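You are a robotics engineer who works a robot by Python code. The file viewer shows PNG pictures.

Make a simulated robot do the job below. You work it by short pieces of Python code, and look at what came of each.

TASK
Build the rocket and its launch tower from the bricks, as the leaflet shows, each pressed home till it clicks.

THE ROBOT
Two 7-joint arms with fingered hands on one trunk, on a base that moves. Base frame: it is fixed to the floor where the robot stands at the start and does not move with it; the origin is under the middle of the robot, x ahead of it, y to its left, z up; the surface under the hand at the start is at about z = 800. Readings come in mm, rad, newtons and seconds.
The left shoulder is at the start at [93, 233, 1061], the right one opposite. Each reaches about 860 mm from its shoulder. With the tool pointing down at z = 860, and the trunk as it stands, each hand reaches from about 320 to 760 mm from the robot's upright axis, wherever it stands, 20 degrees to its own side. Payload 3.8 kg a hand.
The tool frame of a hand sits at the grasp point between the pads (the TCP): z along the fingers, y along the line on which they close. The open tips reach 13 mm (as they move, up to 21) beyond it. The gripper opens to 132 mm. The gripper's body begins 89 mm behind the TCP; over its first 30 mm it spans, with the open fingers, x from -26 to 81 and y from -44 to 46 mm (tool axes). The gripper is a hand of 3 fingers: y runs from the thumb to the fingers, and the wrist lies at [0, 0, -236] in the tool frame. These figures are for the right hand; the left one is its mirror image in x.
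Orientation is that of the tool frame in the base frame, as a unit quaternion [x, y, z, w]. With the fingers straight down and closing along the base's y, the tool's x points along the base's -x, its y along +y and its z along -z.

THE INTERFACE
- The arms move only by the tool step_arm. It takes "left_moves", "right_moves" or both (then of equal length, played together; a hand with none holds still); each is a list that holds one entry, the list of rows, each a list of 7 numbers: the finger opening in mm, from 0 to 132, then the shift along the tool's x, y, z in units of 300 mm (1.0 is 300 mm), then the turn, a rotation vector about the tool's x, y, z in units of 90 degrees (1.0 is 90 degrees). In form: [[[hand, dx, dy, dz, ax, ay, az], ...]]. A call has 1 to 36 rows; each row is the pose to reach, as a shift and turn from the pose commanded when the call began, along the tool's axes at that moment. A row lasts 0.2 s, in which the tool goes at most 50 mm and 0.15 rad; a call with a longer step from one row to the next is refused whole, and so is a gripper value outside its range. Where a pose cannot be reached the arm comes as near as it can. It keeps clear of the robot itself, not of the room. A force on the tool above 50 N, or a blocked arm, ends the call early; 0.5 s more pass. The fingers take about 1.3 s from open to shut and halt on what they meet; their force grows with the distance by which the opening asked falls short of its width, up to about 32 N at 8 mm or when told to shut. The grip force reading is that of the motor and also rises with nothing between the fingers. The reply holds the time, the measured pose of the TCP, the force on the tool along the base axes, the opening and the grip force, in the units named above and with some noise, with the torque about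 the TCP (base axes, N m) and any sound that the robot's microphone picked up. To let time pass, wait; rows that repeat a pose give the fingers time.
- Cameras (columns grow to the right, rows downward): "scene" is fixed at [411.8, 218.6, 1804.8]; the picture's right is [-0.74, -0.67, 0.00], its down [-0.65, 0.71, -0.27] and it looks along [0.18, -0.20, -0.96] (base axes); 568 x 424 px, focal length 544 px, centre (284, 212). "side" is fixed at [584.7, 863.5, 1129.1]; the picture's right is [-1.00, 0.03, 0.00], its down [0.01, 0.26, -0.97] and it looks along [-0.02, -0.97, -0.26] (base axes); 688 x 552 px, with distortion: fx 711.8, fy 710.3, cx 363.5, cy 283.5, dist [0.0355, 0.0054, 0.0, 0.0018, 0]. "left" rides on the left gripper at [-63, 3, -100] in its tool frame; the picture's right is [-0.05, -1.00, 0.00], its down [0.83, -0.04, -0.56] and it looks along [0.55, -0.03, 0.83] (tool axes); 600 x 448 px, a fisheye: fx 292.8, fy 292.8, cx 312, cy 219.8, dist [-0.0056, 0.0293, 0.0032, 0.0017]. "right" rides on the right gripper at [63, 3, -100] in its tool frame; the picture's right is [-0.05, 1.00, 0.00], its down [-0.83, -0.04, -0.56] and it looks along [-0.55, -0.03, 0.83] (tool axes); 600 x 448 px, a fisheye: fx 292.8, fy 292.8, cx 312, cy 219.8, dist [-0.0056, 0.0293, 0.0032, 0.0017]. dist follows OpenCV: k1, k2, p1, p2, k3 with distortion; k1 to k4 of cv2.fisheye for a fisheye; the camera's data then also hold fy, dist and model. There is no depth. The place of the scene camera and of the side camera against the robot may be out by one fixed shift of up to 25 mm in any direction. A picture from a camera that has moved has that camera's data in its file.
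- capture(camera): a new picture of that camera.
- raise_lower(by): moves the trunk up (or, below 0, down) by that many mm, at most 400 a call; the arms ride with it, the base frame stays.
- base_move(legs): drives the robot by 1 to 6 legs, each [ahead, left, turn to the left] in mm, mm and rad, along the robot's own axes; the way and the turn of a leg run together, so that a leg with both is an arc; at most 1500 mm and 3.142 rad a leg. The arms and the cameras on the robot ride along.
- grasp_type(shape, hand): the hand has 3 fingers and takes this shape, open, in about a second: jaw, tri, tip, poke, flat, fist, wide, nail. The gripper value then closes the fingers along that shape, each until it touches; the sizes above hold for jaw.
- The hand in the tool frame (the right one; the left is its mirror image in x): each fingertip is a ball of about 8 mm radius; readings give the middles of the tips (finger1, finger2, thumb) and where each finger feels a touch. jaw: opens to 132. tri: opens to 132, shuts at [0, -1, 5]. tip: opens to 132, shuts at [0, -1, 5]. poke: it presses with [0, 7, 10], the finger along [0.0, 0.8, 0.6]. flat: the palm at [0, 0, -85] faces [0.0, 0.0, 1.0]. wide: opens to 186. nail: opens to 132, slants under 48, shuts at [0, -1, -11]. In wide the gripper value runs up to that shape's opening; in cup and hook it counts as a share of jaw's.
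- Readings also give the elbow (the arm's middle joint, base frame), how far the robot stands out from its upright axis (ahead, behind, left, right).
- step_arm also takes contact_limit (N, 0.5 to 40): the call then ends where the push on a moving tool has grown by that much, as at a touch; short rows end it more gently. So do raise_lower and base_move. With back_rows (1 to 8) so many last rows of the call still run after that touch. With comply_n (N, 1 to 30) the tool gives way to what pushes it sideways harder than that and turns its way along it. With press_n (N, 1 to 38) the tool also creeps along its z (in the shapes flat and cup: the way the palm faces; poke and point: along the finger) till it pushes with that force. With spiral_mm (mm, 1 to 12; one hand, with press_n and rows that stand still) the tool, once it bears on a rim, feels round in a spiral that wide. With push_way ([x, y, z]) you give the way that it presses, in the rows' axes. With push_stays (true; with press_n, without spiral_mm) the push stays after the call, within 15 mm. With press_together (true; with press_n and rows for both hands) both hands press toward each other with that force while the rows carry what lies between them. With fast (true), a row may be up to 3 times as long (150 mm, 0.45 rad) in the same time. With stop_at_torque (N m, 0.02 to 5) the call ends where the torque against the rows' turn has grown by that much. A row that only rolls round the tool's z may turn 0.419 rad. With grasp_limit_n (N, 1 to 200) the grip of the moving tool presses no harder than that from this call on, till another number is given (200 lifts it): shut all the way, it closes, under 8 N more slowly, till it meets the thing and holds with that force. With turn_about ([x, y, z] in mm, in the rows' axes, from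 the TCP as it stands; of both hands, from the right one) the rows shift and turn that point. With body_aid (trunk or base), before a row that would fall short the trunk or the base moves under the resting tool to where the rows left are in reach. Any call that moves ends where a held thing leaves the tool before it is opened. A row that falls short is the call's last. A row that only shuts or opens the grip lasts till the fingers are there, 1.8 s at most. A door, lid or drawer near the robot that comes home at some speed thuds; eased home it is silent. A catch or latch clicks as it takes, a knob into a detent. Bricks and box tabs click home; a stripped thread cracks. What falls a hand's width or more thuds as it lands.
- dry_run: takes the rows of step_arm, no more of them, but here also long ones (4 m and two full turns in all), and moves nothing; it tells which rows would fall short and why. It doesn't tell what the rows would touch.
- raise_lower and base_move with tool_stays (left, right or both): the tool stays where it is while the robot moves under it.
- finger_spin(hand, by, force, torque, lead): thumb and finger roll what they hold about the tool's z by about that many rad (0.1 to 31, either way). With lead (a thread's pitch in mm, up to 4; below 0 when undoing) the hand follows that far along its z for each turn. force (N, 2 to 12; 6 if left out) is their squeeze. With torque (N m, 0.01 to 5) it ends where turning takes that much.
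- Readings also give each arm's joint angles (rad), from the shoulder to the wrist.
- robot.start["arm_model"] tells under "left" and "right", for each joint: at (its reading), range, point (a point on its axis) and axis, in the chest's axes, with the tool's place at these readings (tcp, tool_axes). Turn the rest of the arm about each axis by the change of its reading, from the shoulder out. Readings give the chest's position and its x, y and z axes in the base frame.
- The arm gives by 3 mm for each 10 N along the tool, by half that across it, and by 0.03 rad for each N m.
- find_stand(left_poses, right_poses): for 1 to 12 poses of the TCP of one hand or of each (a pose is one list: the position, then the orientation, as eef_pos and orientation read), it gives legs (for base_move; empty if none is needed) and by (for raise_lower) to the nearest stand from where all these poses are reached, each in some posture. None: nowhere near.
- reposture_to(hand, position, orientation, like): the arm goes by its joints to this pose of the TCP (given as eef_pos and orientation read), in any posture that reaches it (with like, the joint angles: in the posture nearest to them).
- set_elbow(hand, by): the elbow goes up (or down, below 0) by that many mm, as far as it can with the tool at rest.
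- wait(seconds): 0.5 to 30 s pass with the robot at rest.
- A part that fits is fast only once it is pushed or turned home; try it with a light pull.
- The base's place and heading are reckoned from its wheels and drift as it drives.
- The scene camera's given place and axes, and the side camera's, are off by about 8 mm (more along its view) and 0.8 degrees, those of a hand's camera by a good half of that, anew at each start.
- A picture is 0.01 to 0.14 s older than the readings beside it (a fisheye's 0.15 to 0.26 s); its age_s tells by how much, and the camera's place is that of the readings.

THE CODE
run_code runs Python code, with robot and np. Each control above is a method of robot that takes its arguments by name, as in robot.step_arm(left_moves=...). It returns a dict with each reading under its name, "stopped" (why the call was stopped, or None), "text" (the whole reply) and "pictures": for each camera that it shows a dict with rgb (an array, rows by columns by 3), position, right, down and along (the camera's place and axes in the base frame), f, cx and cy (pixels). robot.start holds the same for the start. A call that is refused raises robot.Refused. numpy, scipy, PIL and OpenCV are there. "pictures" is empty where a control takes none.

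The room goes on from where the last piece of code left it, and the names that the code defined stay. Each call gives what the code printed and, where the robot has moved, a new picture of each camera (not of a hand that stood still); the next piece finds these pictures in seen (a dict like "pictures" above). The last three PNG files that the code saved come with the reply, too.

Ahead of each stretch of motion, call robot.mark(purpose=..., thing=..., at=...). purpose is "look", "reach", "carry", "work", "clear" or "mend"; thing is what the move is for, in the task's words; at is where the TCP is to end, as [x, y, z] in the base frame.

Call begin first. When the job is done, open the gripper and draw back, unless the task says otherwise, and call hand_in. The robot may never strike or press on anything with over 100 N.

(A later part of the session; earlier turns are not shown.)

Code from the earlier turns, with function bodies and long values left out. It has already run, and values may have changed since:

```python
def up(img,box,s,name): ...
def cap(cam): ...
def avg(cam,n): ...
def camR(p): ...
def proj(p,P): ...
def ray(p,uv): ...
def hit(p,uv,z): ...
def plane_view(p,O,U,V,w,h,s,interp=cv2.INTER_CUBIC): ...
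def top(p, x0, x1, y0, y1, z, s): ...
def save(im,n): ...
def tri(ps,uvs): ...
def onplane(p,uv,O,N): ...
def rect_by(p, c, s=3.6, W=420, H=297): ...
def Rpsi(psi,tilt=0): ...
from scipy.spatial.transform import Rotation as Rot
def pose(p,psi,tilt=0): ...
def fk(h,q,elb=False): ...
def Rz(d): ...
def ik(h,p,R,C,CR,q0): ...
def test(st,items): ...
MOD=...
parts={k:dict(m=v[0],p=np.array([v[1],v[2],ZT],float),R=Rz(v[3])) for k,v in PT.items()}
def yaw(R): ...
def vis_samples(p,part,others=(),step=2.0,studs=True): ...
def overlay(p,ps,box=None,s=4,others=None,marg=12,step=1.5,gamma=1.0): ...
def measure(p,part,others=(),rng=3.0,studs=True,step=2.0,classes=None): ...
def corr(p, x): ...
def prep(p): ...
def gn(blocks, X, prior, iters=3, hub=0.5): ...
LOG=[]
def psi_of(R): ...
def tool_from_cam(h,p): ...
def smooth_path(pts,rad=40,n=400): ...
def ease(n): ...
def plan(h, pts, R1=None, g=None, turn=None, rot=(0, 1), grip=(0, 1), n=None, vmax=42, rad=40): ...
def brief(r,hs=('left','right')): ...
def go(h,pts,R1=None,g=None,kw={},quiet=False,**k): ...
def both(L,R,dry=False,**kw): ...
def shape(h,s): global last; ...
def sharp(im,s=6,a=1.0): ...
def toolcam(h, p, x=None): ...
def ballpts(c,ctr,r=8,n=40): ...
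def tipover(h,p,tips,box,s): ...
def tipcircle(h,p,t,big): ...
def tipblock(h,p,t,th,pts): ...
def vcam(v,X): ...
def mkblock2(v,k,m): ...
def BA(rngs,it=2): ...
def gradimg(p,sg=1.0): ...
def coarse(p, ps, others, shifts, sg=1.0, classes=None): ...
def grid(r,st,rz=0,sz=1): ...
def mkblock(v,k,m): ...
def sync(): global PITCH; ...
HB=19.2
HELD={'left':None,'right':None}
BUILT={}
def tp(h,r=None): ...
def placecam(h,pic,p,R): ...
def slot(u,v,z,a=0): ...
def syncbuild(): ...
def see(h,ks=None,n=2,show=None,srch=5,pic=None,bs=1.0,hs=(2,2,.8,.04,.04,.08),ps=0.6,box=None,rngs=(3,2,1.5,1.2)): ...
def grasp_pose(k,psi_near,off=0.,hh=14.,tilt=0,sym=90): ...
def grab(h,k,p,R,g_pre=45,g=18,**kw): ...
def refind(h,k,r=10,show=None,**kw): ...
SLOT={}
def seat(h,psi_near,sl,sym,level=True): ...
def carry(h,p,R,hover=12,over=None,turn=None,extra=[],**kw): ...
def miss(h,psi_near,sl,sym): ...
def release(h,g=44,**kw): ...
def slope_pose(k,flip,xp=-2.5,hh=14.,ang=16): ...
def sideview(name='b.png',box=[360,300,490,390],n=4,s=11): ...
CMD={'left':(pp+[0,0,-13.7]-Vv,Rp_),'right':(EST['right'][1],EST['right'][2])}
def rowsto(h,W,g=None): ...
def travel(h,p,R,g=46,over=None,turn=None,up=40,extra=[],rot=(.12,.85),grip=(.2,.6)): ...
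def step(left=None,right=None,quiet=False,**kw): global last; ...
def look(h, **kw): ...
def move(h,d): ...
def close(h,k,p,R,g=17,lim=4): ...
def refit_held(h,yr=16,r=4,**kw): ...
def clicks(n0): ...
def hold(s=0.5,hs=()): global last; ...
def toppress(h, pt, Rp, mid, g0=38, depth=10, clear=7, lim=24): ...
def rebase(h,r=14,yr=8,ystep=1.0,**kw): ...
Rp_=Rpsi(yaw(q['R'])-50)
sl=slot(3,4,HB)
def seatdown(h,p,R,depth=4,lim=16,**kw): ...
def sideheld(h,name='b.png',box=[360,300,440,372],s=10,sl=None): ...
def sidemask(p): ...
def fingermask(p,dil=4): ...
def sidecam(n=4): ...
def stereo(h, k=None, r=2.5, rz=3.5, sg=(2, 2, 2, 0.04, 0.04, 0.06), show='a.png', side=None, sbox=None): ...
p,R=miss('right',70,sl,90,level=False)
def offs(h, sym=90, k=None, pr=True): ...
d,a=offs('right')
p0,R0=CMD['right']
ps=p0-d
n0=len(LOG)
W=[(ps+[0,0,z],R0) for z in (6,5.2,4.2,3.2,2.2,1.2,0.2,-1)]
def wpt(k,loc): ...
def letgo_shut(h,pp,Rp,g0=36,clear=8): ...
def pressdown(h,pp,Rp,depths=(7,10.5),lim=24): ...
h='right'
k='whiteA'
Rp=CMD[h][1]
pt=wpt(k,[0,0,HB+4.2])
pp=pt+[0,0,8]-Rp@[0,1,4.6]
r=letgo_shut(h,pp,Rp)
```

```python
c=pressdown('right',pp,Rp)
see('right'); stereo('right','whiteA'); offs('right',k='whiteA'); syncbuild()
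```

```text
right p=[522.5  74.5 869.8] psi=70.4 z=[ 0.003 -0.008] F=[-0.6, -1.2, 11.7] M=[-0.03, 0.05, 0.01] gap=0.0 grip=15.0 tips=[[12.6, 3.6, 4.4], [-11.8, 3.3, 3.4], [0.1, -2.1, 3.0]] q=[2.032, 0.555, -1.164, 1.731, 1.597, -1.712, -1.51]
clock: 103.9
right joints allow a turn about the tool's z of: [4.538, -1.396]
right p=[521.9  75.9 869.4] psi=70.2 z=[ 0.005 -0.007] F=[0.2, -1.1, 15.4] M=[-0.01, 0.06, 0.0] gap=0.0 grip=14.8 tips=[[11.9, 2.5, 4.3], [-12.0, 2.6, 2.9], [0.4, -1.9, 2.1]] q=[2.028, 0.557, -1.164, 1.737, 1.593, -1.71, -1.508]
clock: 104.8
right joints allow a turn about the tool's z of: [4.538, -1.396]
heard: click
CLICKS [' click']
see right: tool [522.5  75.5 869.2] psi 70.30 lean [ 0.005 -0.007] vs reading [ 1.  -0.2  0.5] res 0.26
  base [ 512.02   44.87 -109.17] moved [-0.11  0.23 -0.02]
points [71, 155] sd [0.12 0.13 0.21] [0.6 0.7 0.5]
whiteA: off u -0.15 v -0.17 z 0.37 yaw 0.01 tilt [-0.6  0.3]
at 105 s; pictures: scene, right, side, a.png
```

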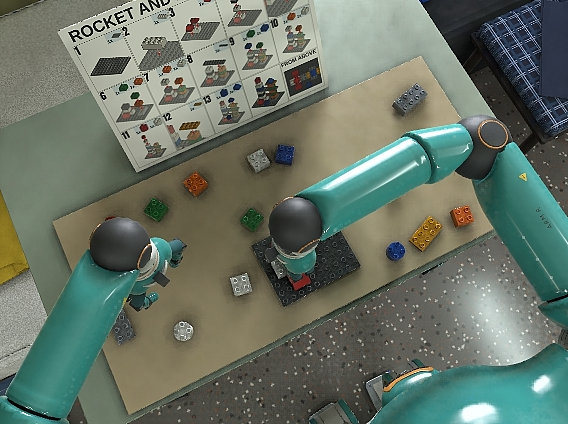

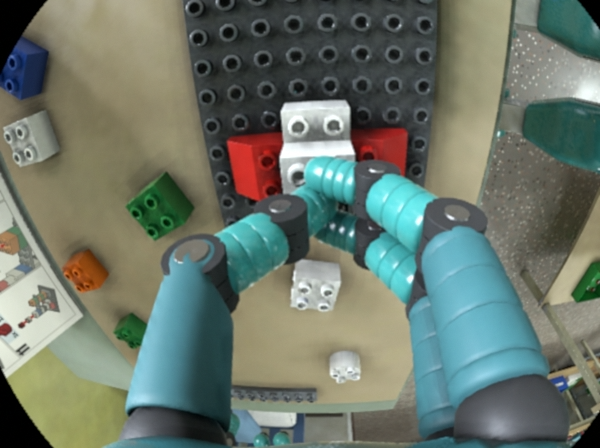

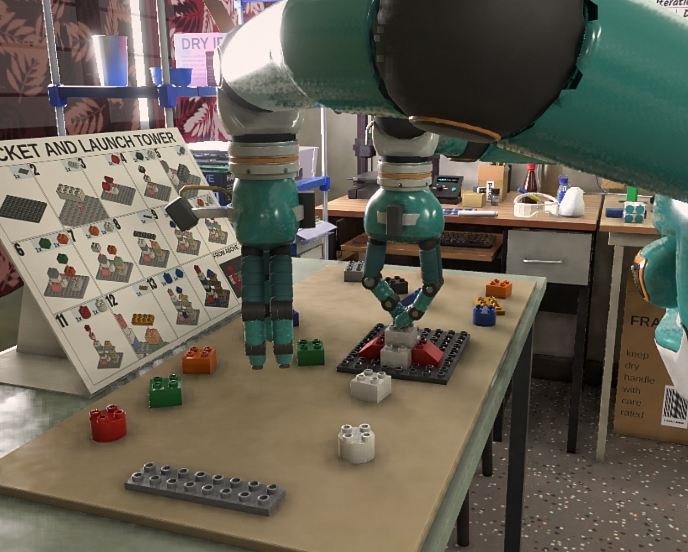

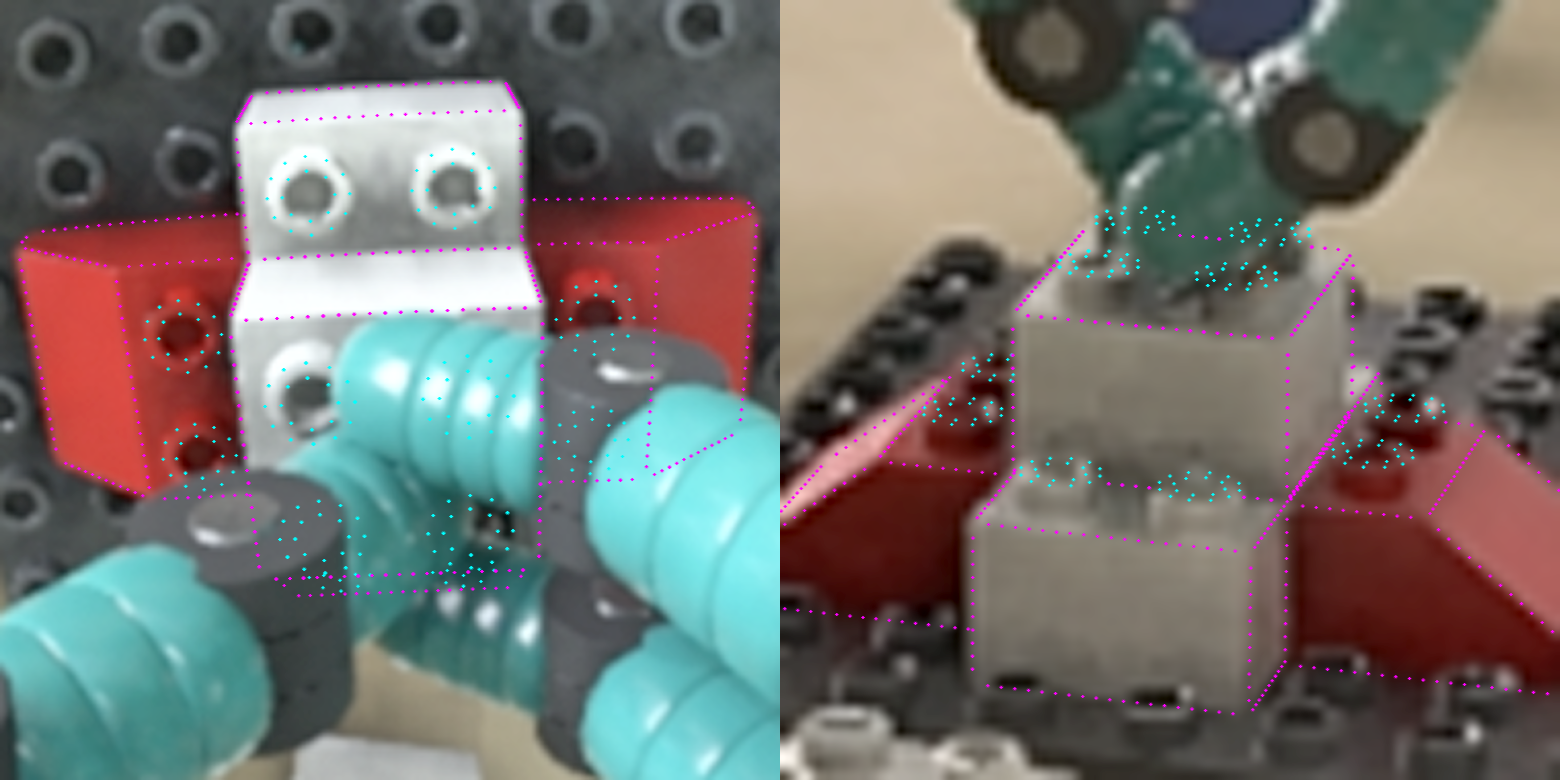

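```python
def fetch(h,k,psi,over=None,g=46,hh=14,sym=90,off=0,thing=None,other=None,turn=None,extra=[],**kw):
    p,R=grasp_pose(k,psi,off=off,hh=hh,sym=sym)
    robot.mark(purpose='reach',thing=thing or k,at=[float(v) for v in p])
    d=travel(h,p,R,g=g,over=over,turn=turn,extra=extra)
    if other is None: move(h,d)
    elif h=='left': both(d,other)
    else: both(other,d)
    hold(.5); look(h,show='a.png',**kw)
    p2,R2=grasp_pose(k,psi,off=off,hh=hh,sym=sym); print('grasp correction',np.round(p2-CMD[h][0],1),round(psi_of(R2)-psi_of(CMD[h][1]),1))
    return p2,R2
print({k:(np.round(v['p'],1),round(yaw(v['R']),1)) for k,v in parts.items()})
p,R=fetch('right','black',22,over=912,thing='black 2x2 brick')
```

```text
{'base': (array([512. ,  44.9, 810.5]), np.float64(-109.2)), 'redround': (array([811. , 245.2, 810.5]), np.float64(36.8)), 'greenA': (array([775.1, 170.5, 810.5]), np.float64(12.1)), 'orangeA': (array([757.2,  84.5, 810.5]), np.float64(-2.6)), 'slopeA': (array([492.4,  85.4, 816.9]), np.float64(160.8)), 'grayplate': (array([702.7, 348.6, 810.5]), np.float64(-19.6)), 'whiteround': (array([578.9, 291.5, 810.5]), np.float64(3.5)), 'slopeB': (array([552.6,  64.5, 816.9]), np.float64(-19.2)), 'whiteC': (array([561.1, 163.7, 810.5]), np.float64(-30.3)), 'greenB': (array([629.7,  63.4, 810.5]), np.float64(5.7)), 'whiteB': (array([702.2, -30.4, 810.5]), np.float64(-17.9)), 'blue': (array([673.4, -73.8, 810.5]), np.float64(33.6)), 'white24': (array([522.5,  75. , 816.9]), np.float64(70.8)), 'whiteA': (array([522.5,  75. , 836.1]), np.float64(-19.2)), 'gray24': (array([ 570. , -329.3,  810.5]), np.float64(-96.5)), 'black': (array([ 507.9, -232.7,  810.5]), np.float64(22.2)), 'blueslope': (array([ 483.9, -166.9,  810.5]), np.float64(-26.4)), 'orangeB': (array([ 439.4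, -316. ,  810.5]), np.float64(5.3)), 'blueround': (array([395.8, -71.4, 810.5]), np.float64(-14.7)), 'yellow': (array([ 376.2, -138.3,  810.5]), np.float64(-88.8)), 'orangeC': (array([ 346.9, -207. ,  810.5]), np.float64(-31.9))}
right p=[ 506.6 -233.8  827.3] psi=22.1 z=[-0.004  0.007] F=[-0.3, 1.0, 1.0] M=[0.0, 0.01, -0.04] gap=44.3 grip=0.0 tips=[[12.0, 31.0, 4.9], [-12.6, 31.6, 5.8], [0.4, -31.9, 4.4]] q=[1.782, 1.311, -1.182, 1.827, 1.635, -1.543, -1.354]
clock: 107.7
right joints allow a turn about the tool's z of: [4.363, -1.571]
see right: tool [ 506.  -233.4  829. ] psi 22.12 lean [-0.0037  0.0083] vs reading [ 0.2 -0.2  0.9] res 0.30
  base [ 512.1    44.65 -109.35] moved [ 0.08 -0.22 -0.18]
  vs commanded [-1.7 -1.  -0.5] [ 0.48  0.21 -0.06]
grasp correction [1.7 0.8 0.5] 0.3
at 108 s; pictures: scene, right, side, a.png
```

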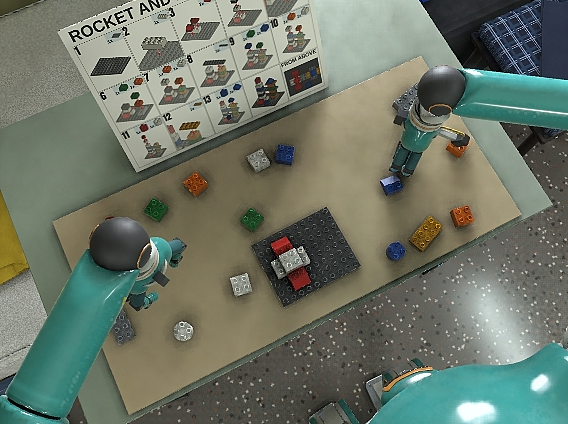

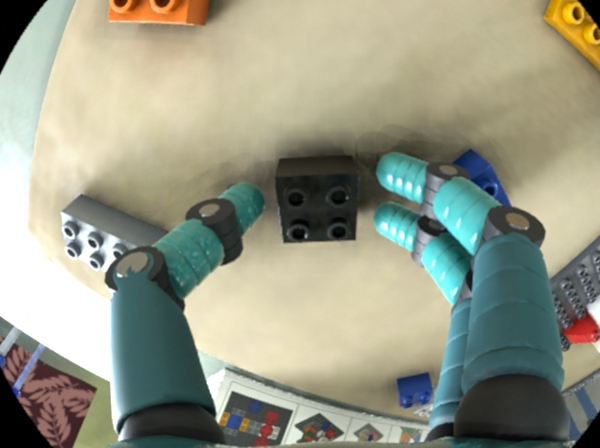

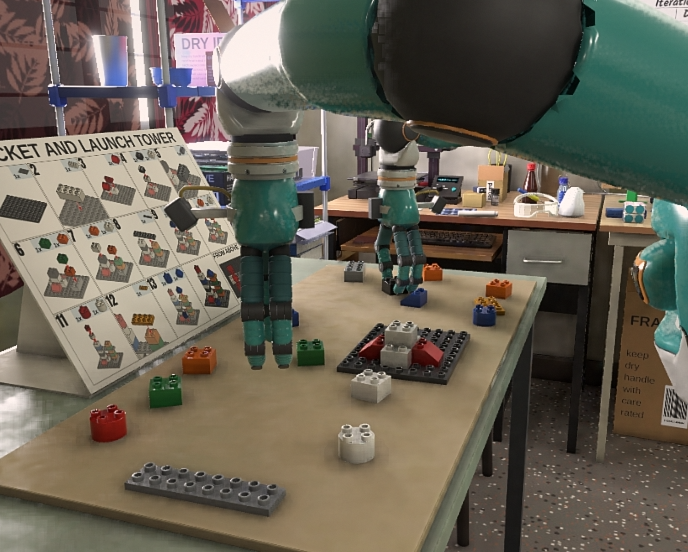

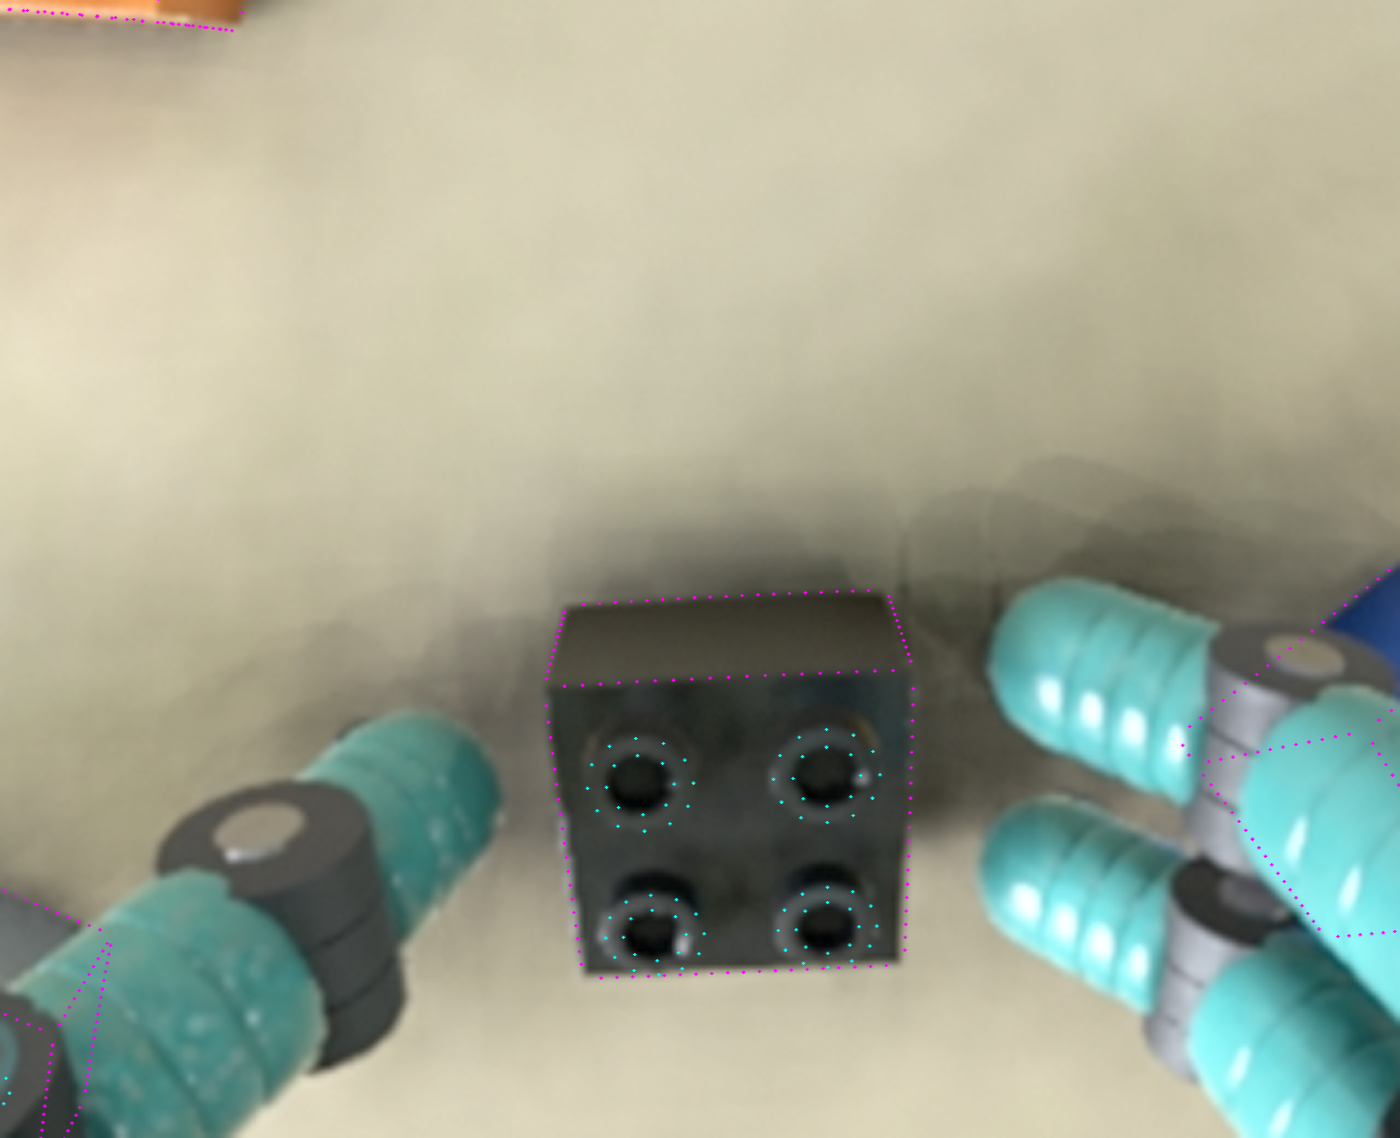

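```python
close('right','black',p+[0,0,-1],R,lim=5)
see('right',show='a.png',box=[220,110,420,290])
print(parts['black']['p'])
```

```text
right p=[ 508.3 -232.1  826.1] psi=22.3 z=[0.002 0.   ] F=[-0.4, -1.0, -0.2] M=[-0.01, -0.01, 0.02] gap=27.4 grip=5.4 tips=[[12.0, 21.1, 5.5], [-12.2, 21.4, 4.9], [-0.2, -20.6, 4.0]] q=[1.784, 1.307, -1.182, 1.831, 1.625, -1.541, -1.346]
clock: 109.3
right_touch: [[11.9, 16.1, 4.9], [-10.3, 15.7, 4.7], [0.0, -15.9, 4.1]]
right joints allow a turn about the tool's z of: [4.363, -1.571]
see right: tool [ 507.9 -232.   828. ] psi 22.14 lean [0.0017 0.0025] vs reading [-0.3 -0.3  1.5] res 0.26
  base [ 512.28   44.24 -109.08] moved [ 0.18 -0.42  0.26]
  held black at [-0.49  0.53 17.79] change [-0.29  1.02 -0.21] [ 0.4  -0.89  0.37] sd [0.26 0.16 0.43] [0.97 0.54 0.69] up-in-world [-0.019 -0.002]
[ 508.2041717  -231.31406312  810.20871303]
at 109 s; pictures: scene, right, side, a.png
```

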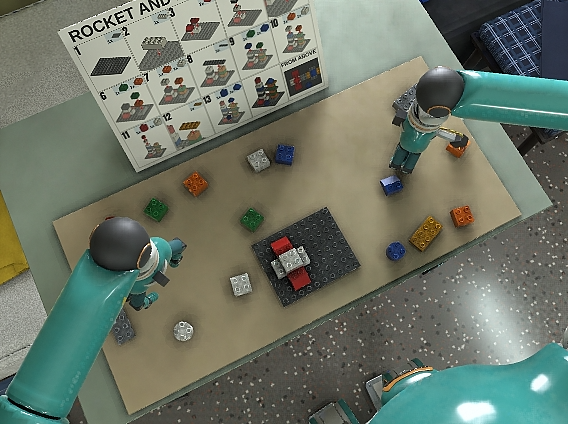

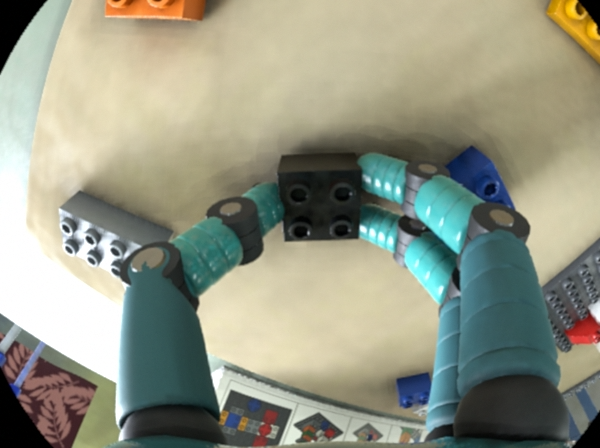

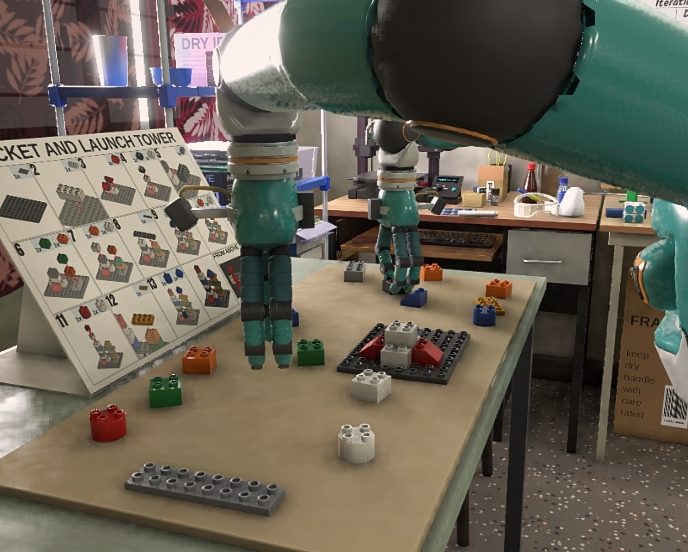

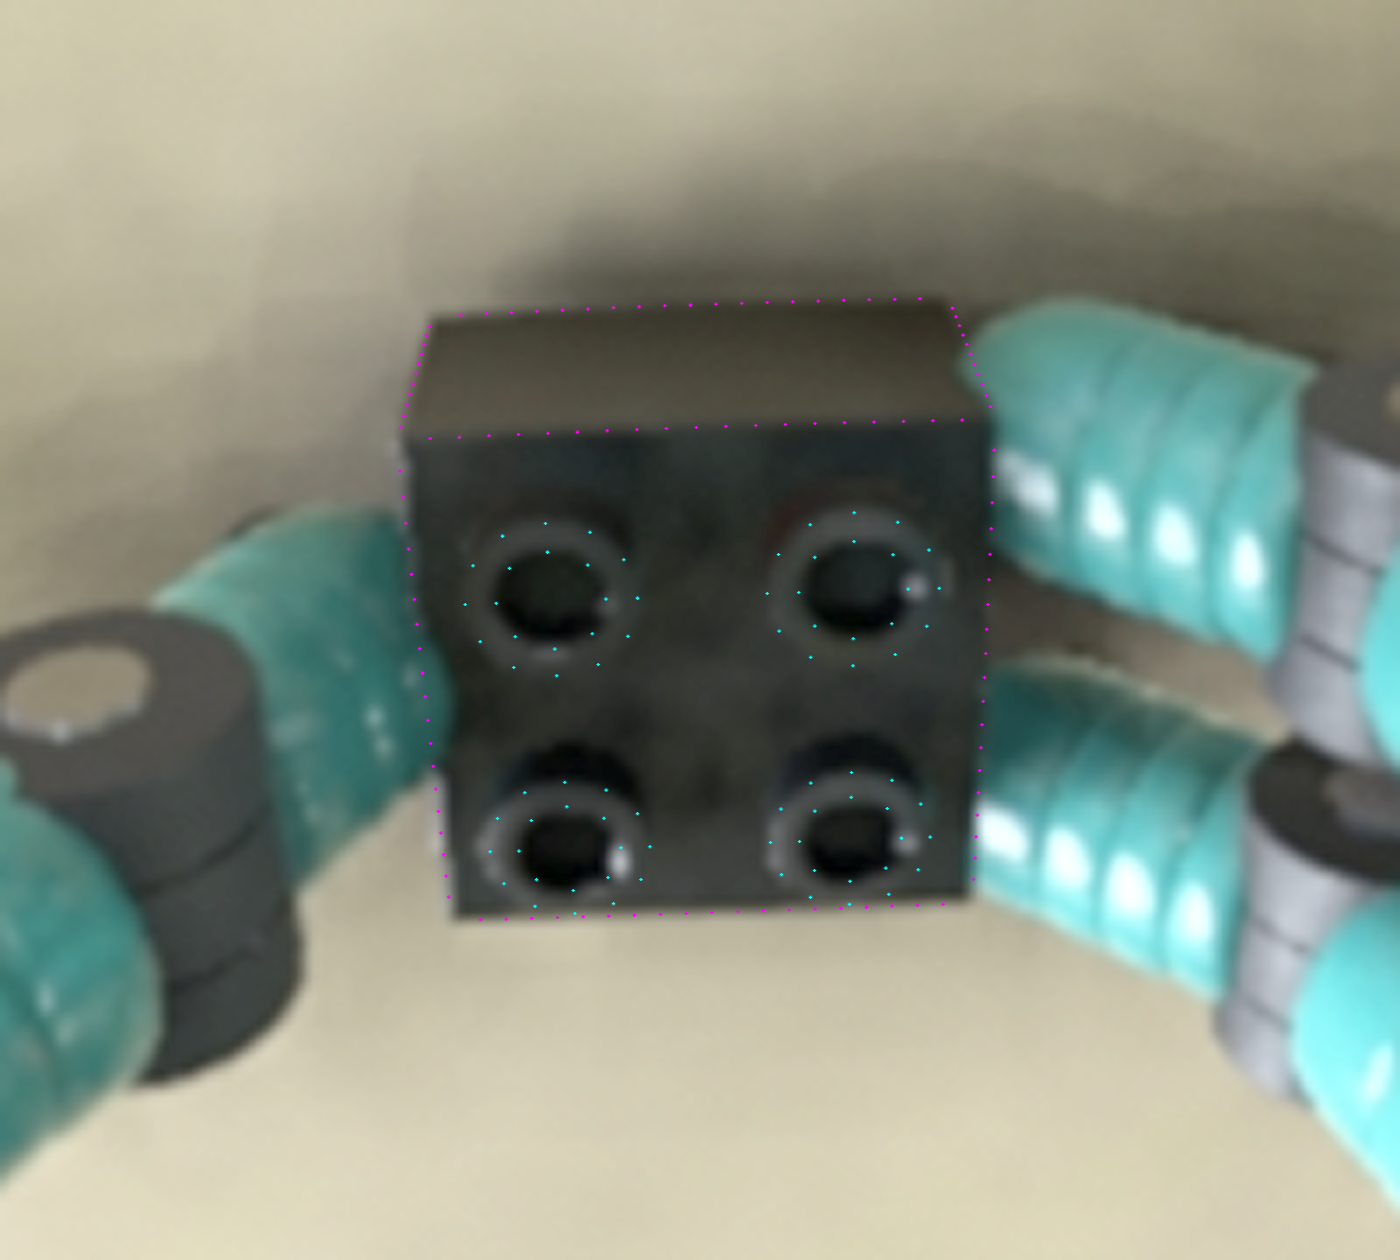

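```python
def bring(h,sl,psi,sym=90,over=None,hover=8,thing=None,other=None,turn=None,extra=[],level=False,st=True):
    k=HELD[h][0]; p,R=seat(h,psi,sl,sym,level=level); p0,R0=CMD[h]
    robot.mark(purpose='carry',thing=thing or k,at=[float(v) for v in p])
    over=p[2]+35 if over is None else over
    d=dict(pts=[np.r_[p0[:2],over]]+list(extra)+[np.r_[p[:2],over],p+[0,0,hover]],R1=R,g=None,turn=turn,rot=(.1,.85),grip=(0,1),rad=45)
    if other is None: move(h,d)
    elif h=='left': both(d,other)
    else: both(other,d)
    hold(.6); look(h)
    if st: stereo(h)
    return offs(h,sym)
d,a=bring('right',slot(3,4,2*HB),70,over=915,thing='black 2x2 brick')
```

```text
right p=[524.9  74.7 878.3] psi=71.0 z=[-0.01  -0.017] F=[-0.5, 0.8, -0.2] M=[0.01, -0.02, 0.0] gap=27.2 grip=5.3 tips=[[11.4, 20.9, 4.0], [-12.2, 21.4, 4.9], [0.4, -22.0, 3.8]] q=[2.098, 0.569, -1.206, 1.712, 1.66, -1.691, -1.531]
clock: 112.2
right_touch: [[11.7, 14.7, 4.1], [-12.1, 15.4, 4.6], [0.2, -16.0, 3.9]]
right joints allow a turn about the tool's z of: [4.538, -1.396]
see right: tool [523.9  75.1 878.2] psi 71.01 lean [-0.0103 -0.0158] vs reading [-0.1  0.6  0.2] res 0.27
  base [ 512.03   44.73 -109.11] moved [-0.25  0.5  -0.02]
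  held black at [-0.1   0.07 17.78] change [-0.14 -0.43 -0.02] [ 0.15  2.36 -0.28] sd [0.27 0.16 0.44] [1.04 0.62 0.7 ] up-in-world [0.01  0.043]
  vs commanded [ 0.7  1.1 -2.9] [-0.19 -0.08 -0.27]
  stereo: in hand [ 0.71  0.29 16.15] points [135, 160] sd [0.12 0.12 0.17] [0.6 0.6 0.5]
black: off u 0.30 v 0.93 z 6.80 yaw -0.12 tilt [-2.5 -0.2]
at 113 s; pictures: scene, right, side, a.png
```

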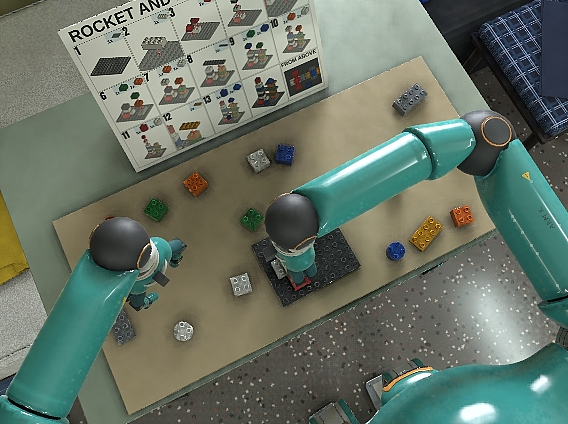

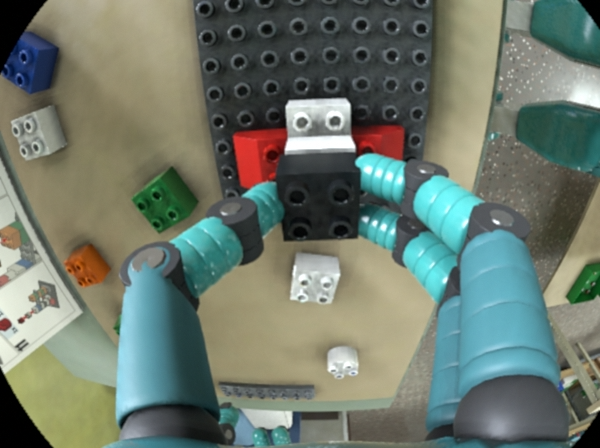

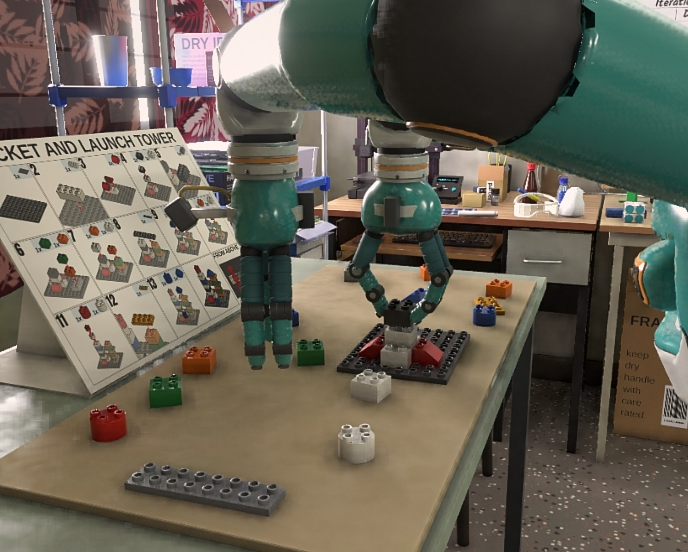

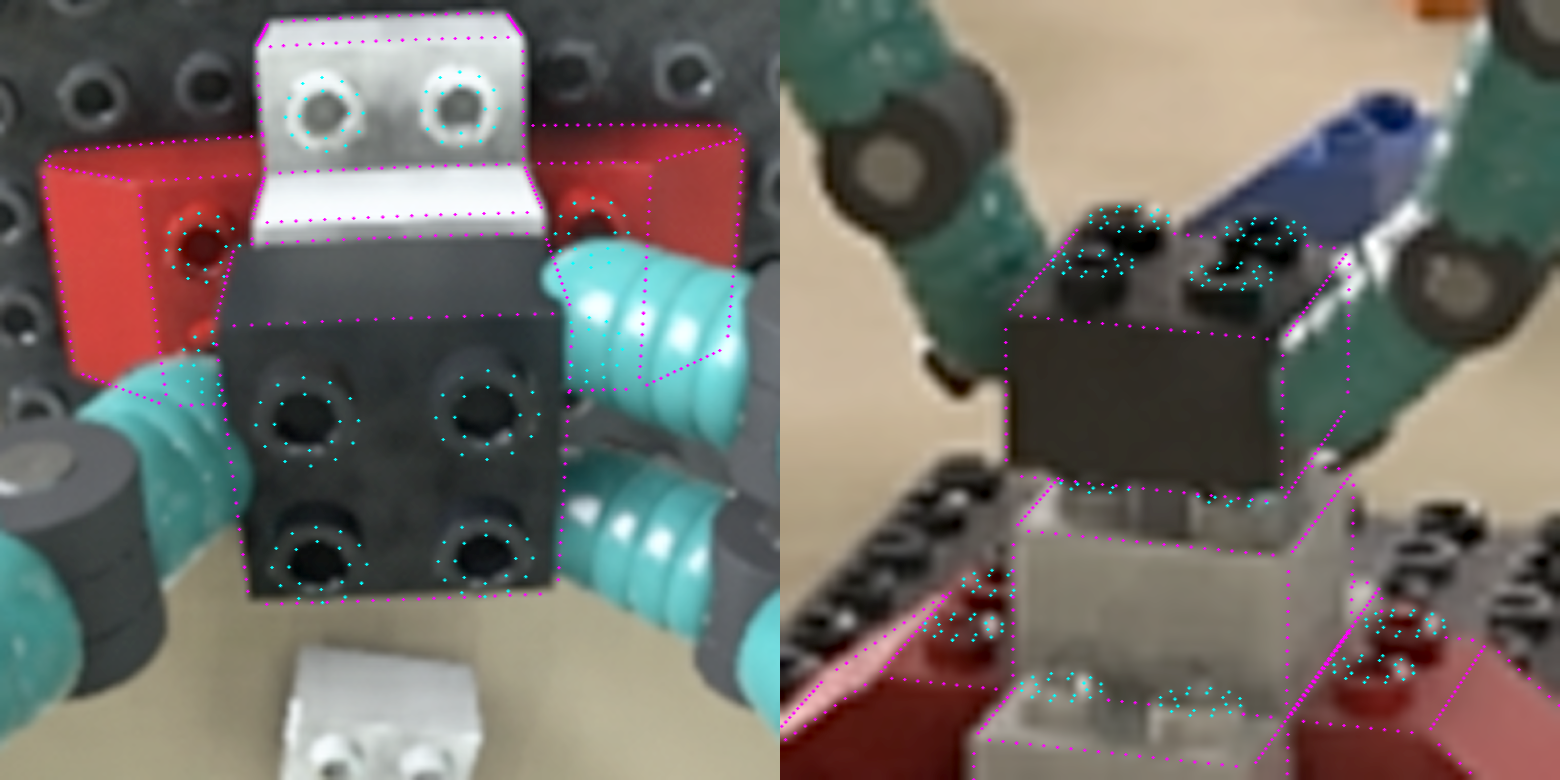

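```python
def lower(h,d,a,zend=0.8,lim=5,sym=90,st=True,yawfix=True):
    p0,R0=CMD[h]; k=HELD[h][0]; R=Rz(-a)@R0 if (yawfix and abs(a)>.5) else R0
    ph=HELD[h][1]; ps=p0+R0@ph-d-R@ph
    zs=[z for z in (d[2]-.3,6,5,4,3,2,1,0,-1) if z<=d[2]-.29 and z>zend+.4]+[zend]
    step(**{h:rowsto(h,[(ps+[0,0,z],R) for z in zs])},contact_limit=lim)
    hold(.5,hs=[h]); see(h)
    if st: stereo(h)
    return offs(h,sym)
d,a=lower('right',d,a)
```

```text
right p=[522.6  75.2 873.9] psi=71.0 z=[-0.01  -0.014] F=[-0.5, -0.1, 3.4] M=[-0.03, 0.01, 0.0] gap=27.3 grip=5.0 tips=[[11.4, 20.9, 4.0], [-12.2, 21.4, 4.9], [0.4, -22.0, 3.8]] q=[2.089, 0.567, -1.21, 1.716, 1.653, -1.684, -1.527]
clock: 114.4
right_touch: [[12.3, 15.4, 3.6], [-12.0, 15.0, 5.1], [-0.6, -16.0, 3.7]]
right joints allow a turn about the tool's z of: [4.538, -1.396]
right p=[522.6  75.3 873.9] psi=71.0 z=[-0.01  -0.014] F=[0.4, 0.3, 3.0] M=[0.02, -0.02, -0.01] gap=27.3 grip=5.3 tips=[[11.4, 20.9, 4.0], [-12.2, 21.4, 4.9], [0.4, -22.0, 3.8]] q=[2.089, 0.567, -1.21, 1.717, 1.651, -1.684, -1.527]
clock: 114.9
left_mean force: [0.14, 0.03, 0.06]
right_mean force: [-0.02, -0.52, 2.9]
right_touch: [[11.8, 13.9, 4.1], [-11.6, 15.2, 4.8], [0.0, -15.7, 3.9]]
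see right: tool [523.1  75.7 874.1] psi 71.00 lean [-0.0097 -0.015 ] vs reading [0.7 0.1 0.3] res 0.27
  base [ 512.25   44.44 -109.25] moved [ 0.22 -0.3  -0.15]
  held black at [ 0.25  0.06 16.55] change [-0.31 -0.26  0.39] [-0.18 -0.75 -0.37] sd [0.28 0.17 0.44] [1.  0.6 0.7] up-in-world [0.008 0.028]
  stereo: in hand [ 1.21  0.3  15.43] points [125, 157] sd [0.12 0.13 0.17] [0.6 0.6 0.5]
black: off u 0.29 v -0.43 z 3.38 yaw 0.11 tilt [-2.2 -0.1]
at 115 s; pictures: scene, right, side, a.png
```

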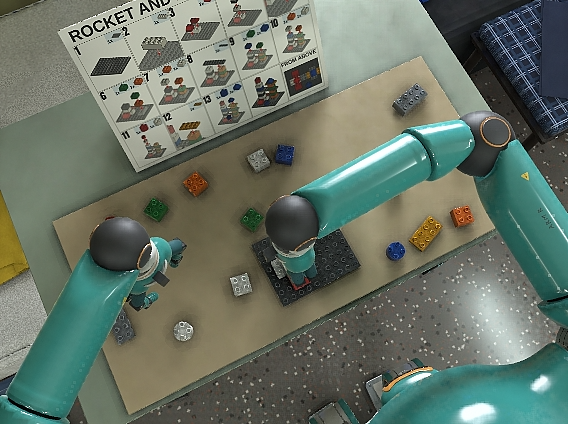

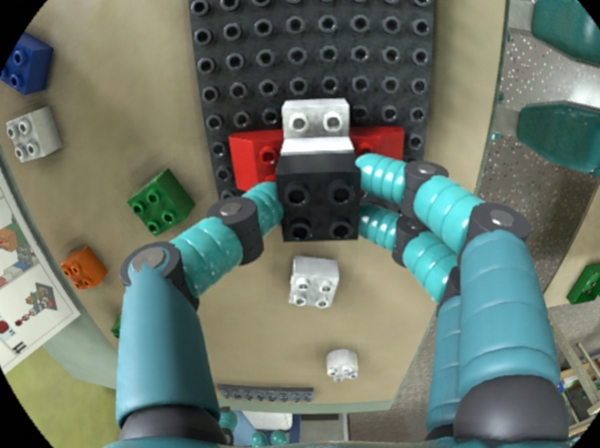

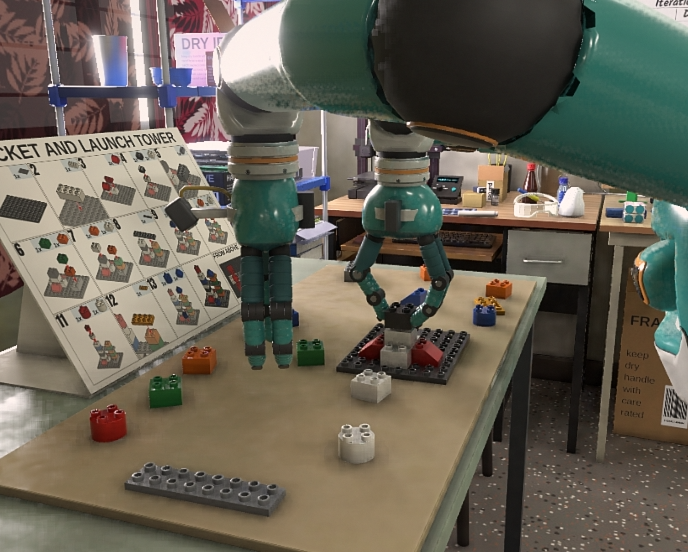

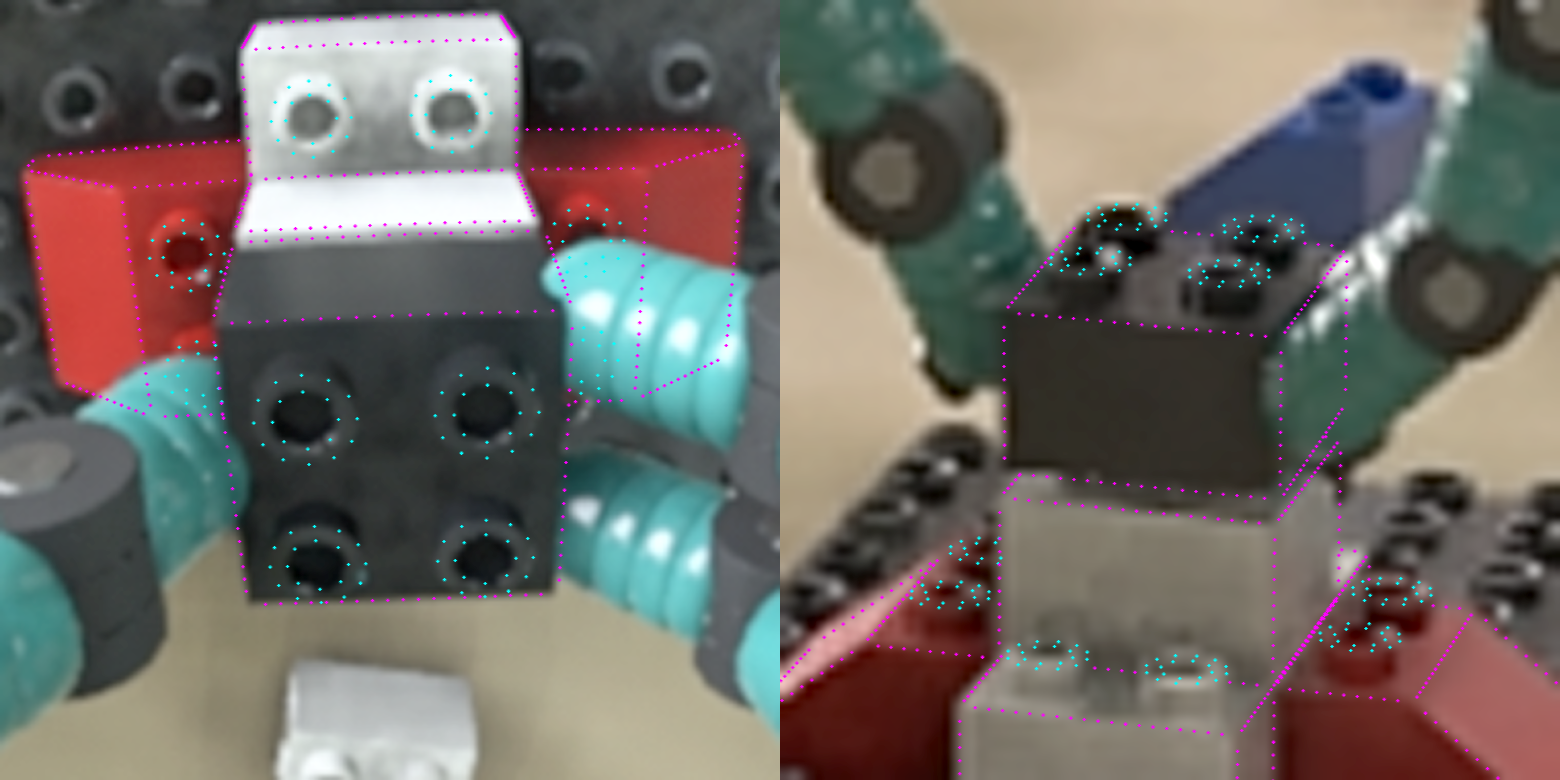

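```python
def home(h,loc=None,mid=(0,1,4.6),Rp=None,thing=None,g0=36,depths=(10.5,),sym=90,tol=1.0,st=True,clear=8,lim=24):
    global pp_,Rp_
    k=HELD[h][0]; BUILT[k]=SLOT[h]; HELD[h]=None; syncbuild()
    Rp=Rpsi(psi_of(CMD[h][1])) if Rp is None else Rp
    loc=[0,0,MOD[parts[k]['m']].h+4.2] if loc is None else loc
    pp=wpt(k,loc)+[0,0,8]-Rp@np.array(mid,float); pp_,Rp_=pp,Rp
    robot.mark(purpose='work',thing=thing or k,at=[float(v) for v in pp])
    r=letgo_shut(h,pp,Rp,g0=g0,clear=clear); brief(r,[h])
    see(h); parts[k]['p']=parts[k]['p']+[0,0,3.]
    if st:
        stereo(h,k,show='a.png'); d,a=offs(h,sym,k=k); syncbuild()
        if np.linalg.norm(d[:2])>tol or abs(a)>2.5: print('NOT ALIGNED, no press'); return None
    syncbuild()
    c=pressdown(h,pp,Rp,depths=depths,lim=lim)
    see(h)
    if st: stereo(h,k,show='b.png'); offs(h,sym,k=k); syncbuild()
    return c
print(MOD[parts['black']['m']].h)
home('right',thing='black 2x2 brick')
```

```text
19.1
right p=[523.4  73.1 900. ] psi=71.6 z=[ 0.002 -0.006] F=[-0.4, 0.1, -0.2] M=[0.0, -0.01, -0.01] gap=0.0 grip=14.7 tips=[[11.6, 3.1, 4.9], [-11.6, 3.0, 5.6], [-0.1, -6.5, 4.4]] q=[2.133, 0.59, -1.189, 1.719, 1.693, -1.696, -1.539]
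clock: 118.8
right joints allow a turn about the tool's z of: [4.538, -1.396]
see right: tool [523.5  74.3 899.4] psi 71.54 lean [ 0.0034 -0.0043] vs reading [ 0.8  0.5 -0. ] res 0.29
  base [ 512.2    44.35 -109.21] moved [-0.05 -0.09  0.04]
points [59, 186] sd [0.12 0.14 0.17] [0.6 0.7 0.5]
black: off u -0.43 v -0.22 z 3.55 yaw -0.26 tilt [-1.   0.5]
right p=[524.2  74.1 889.7] psi=71.5 z=[ 0.012 -0.006] F=[1.1, -3.7, 15.4] M=[-0.1, -0.04, -0.01] gap=0.0 grip=14.8 tips=[[12.0, 1.2, 3.3], [-11.6, 1.1, 3.7], [-0.4, -2.7, 1.2]] q=[2.114, 0.586, -1.199, 1.726, 1.667, -1.682, -1.536]
clock: 120.7
right_touch: [-, -, [2.3, -2.2, 7.9]]
right joints allow a turn about the tool's z of: [4.538, -1.396]
CLICKS []
see right: tool [524.9  73.9 889.8] psi 71.51 lean [ 0.0123 -0.0047] vs reading [ 1.5 -0.1  0.1] res 0.29
  base [ 511.34   45.1  -109.17] moved [-0.86  0.75  0.04]
points [56, 153] sd [0.13 0.14 0.22] [0.7 0.8 0.5]
black: off u -0.60 v -0.22 z 0.73 yaw -0.24 tilt [0.3 2.6]
at 121 s; pictures: scene, right, side, a.png, b.png
```

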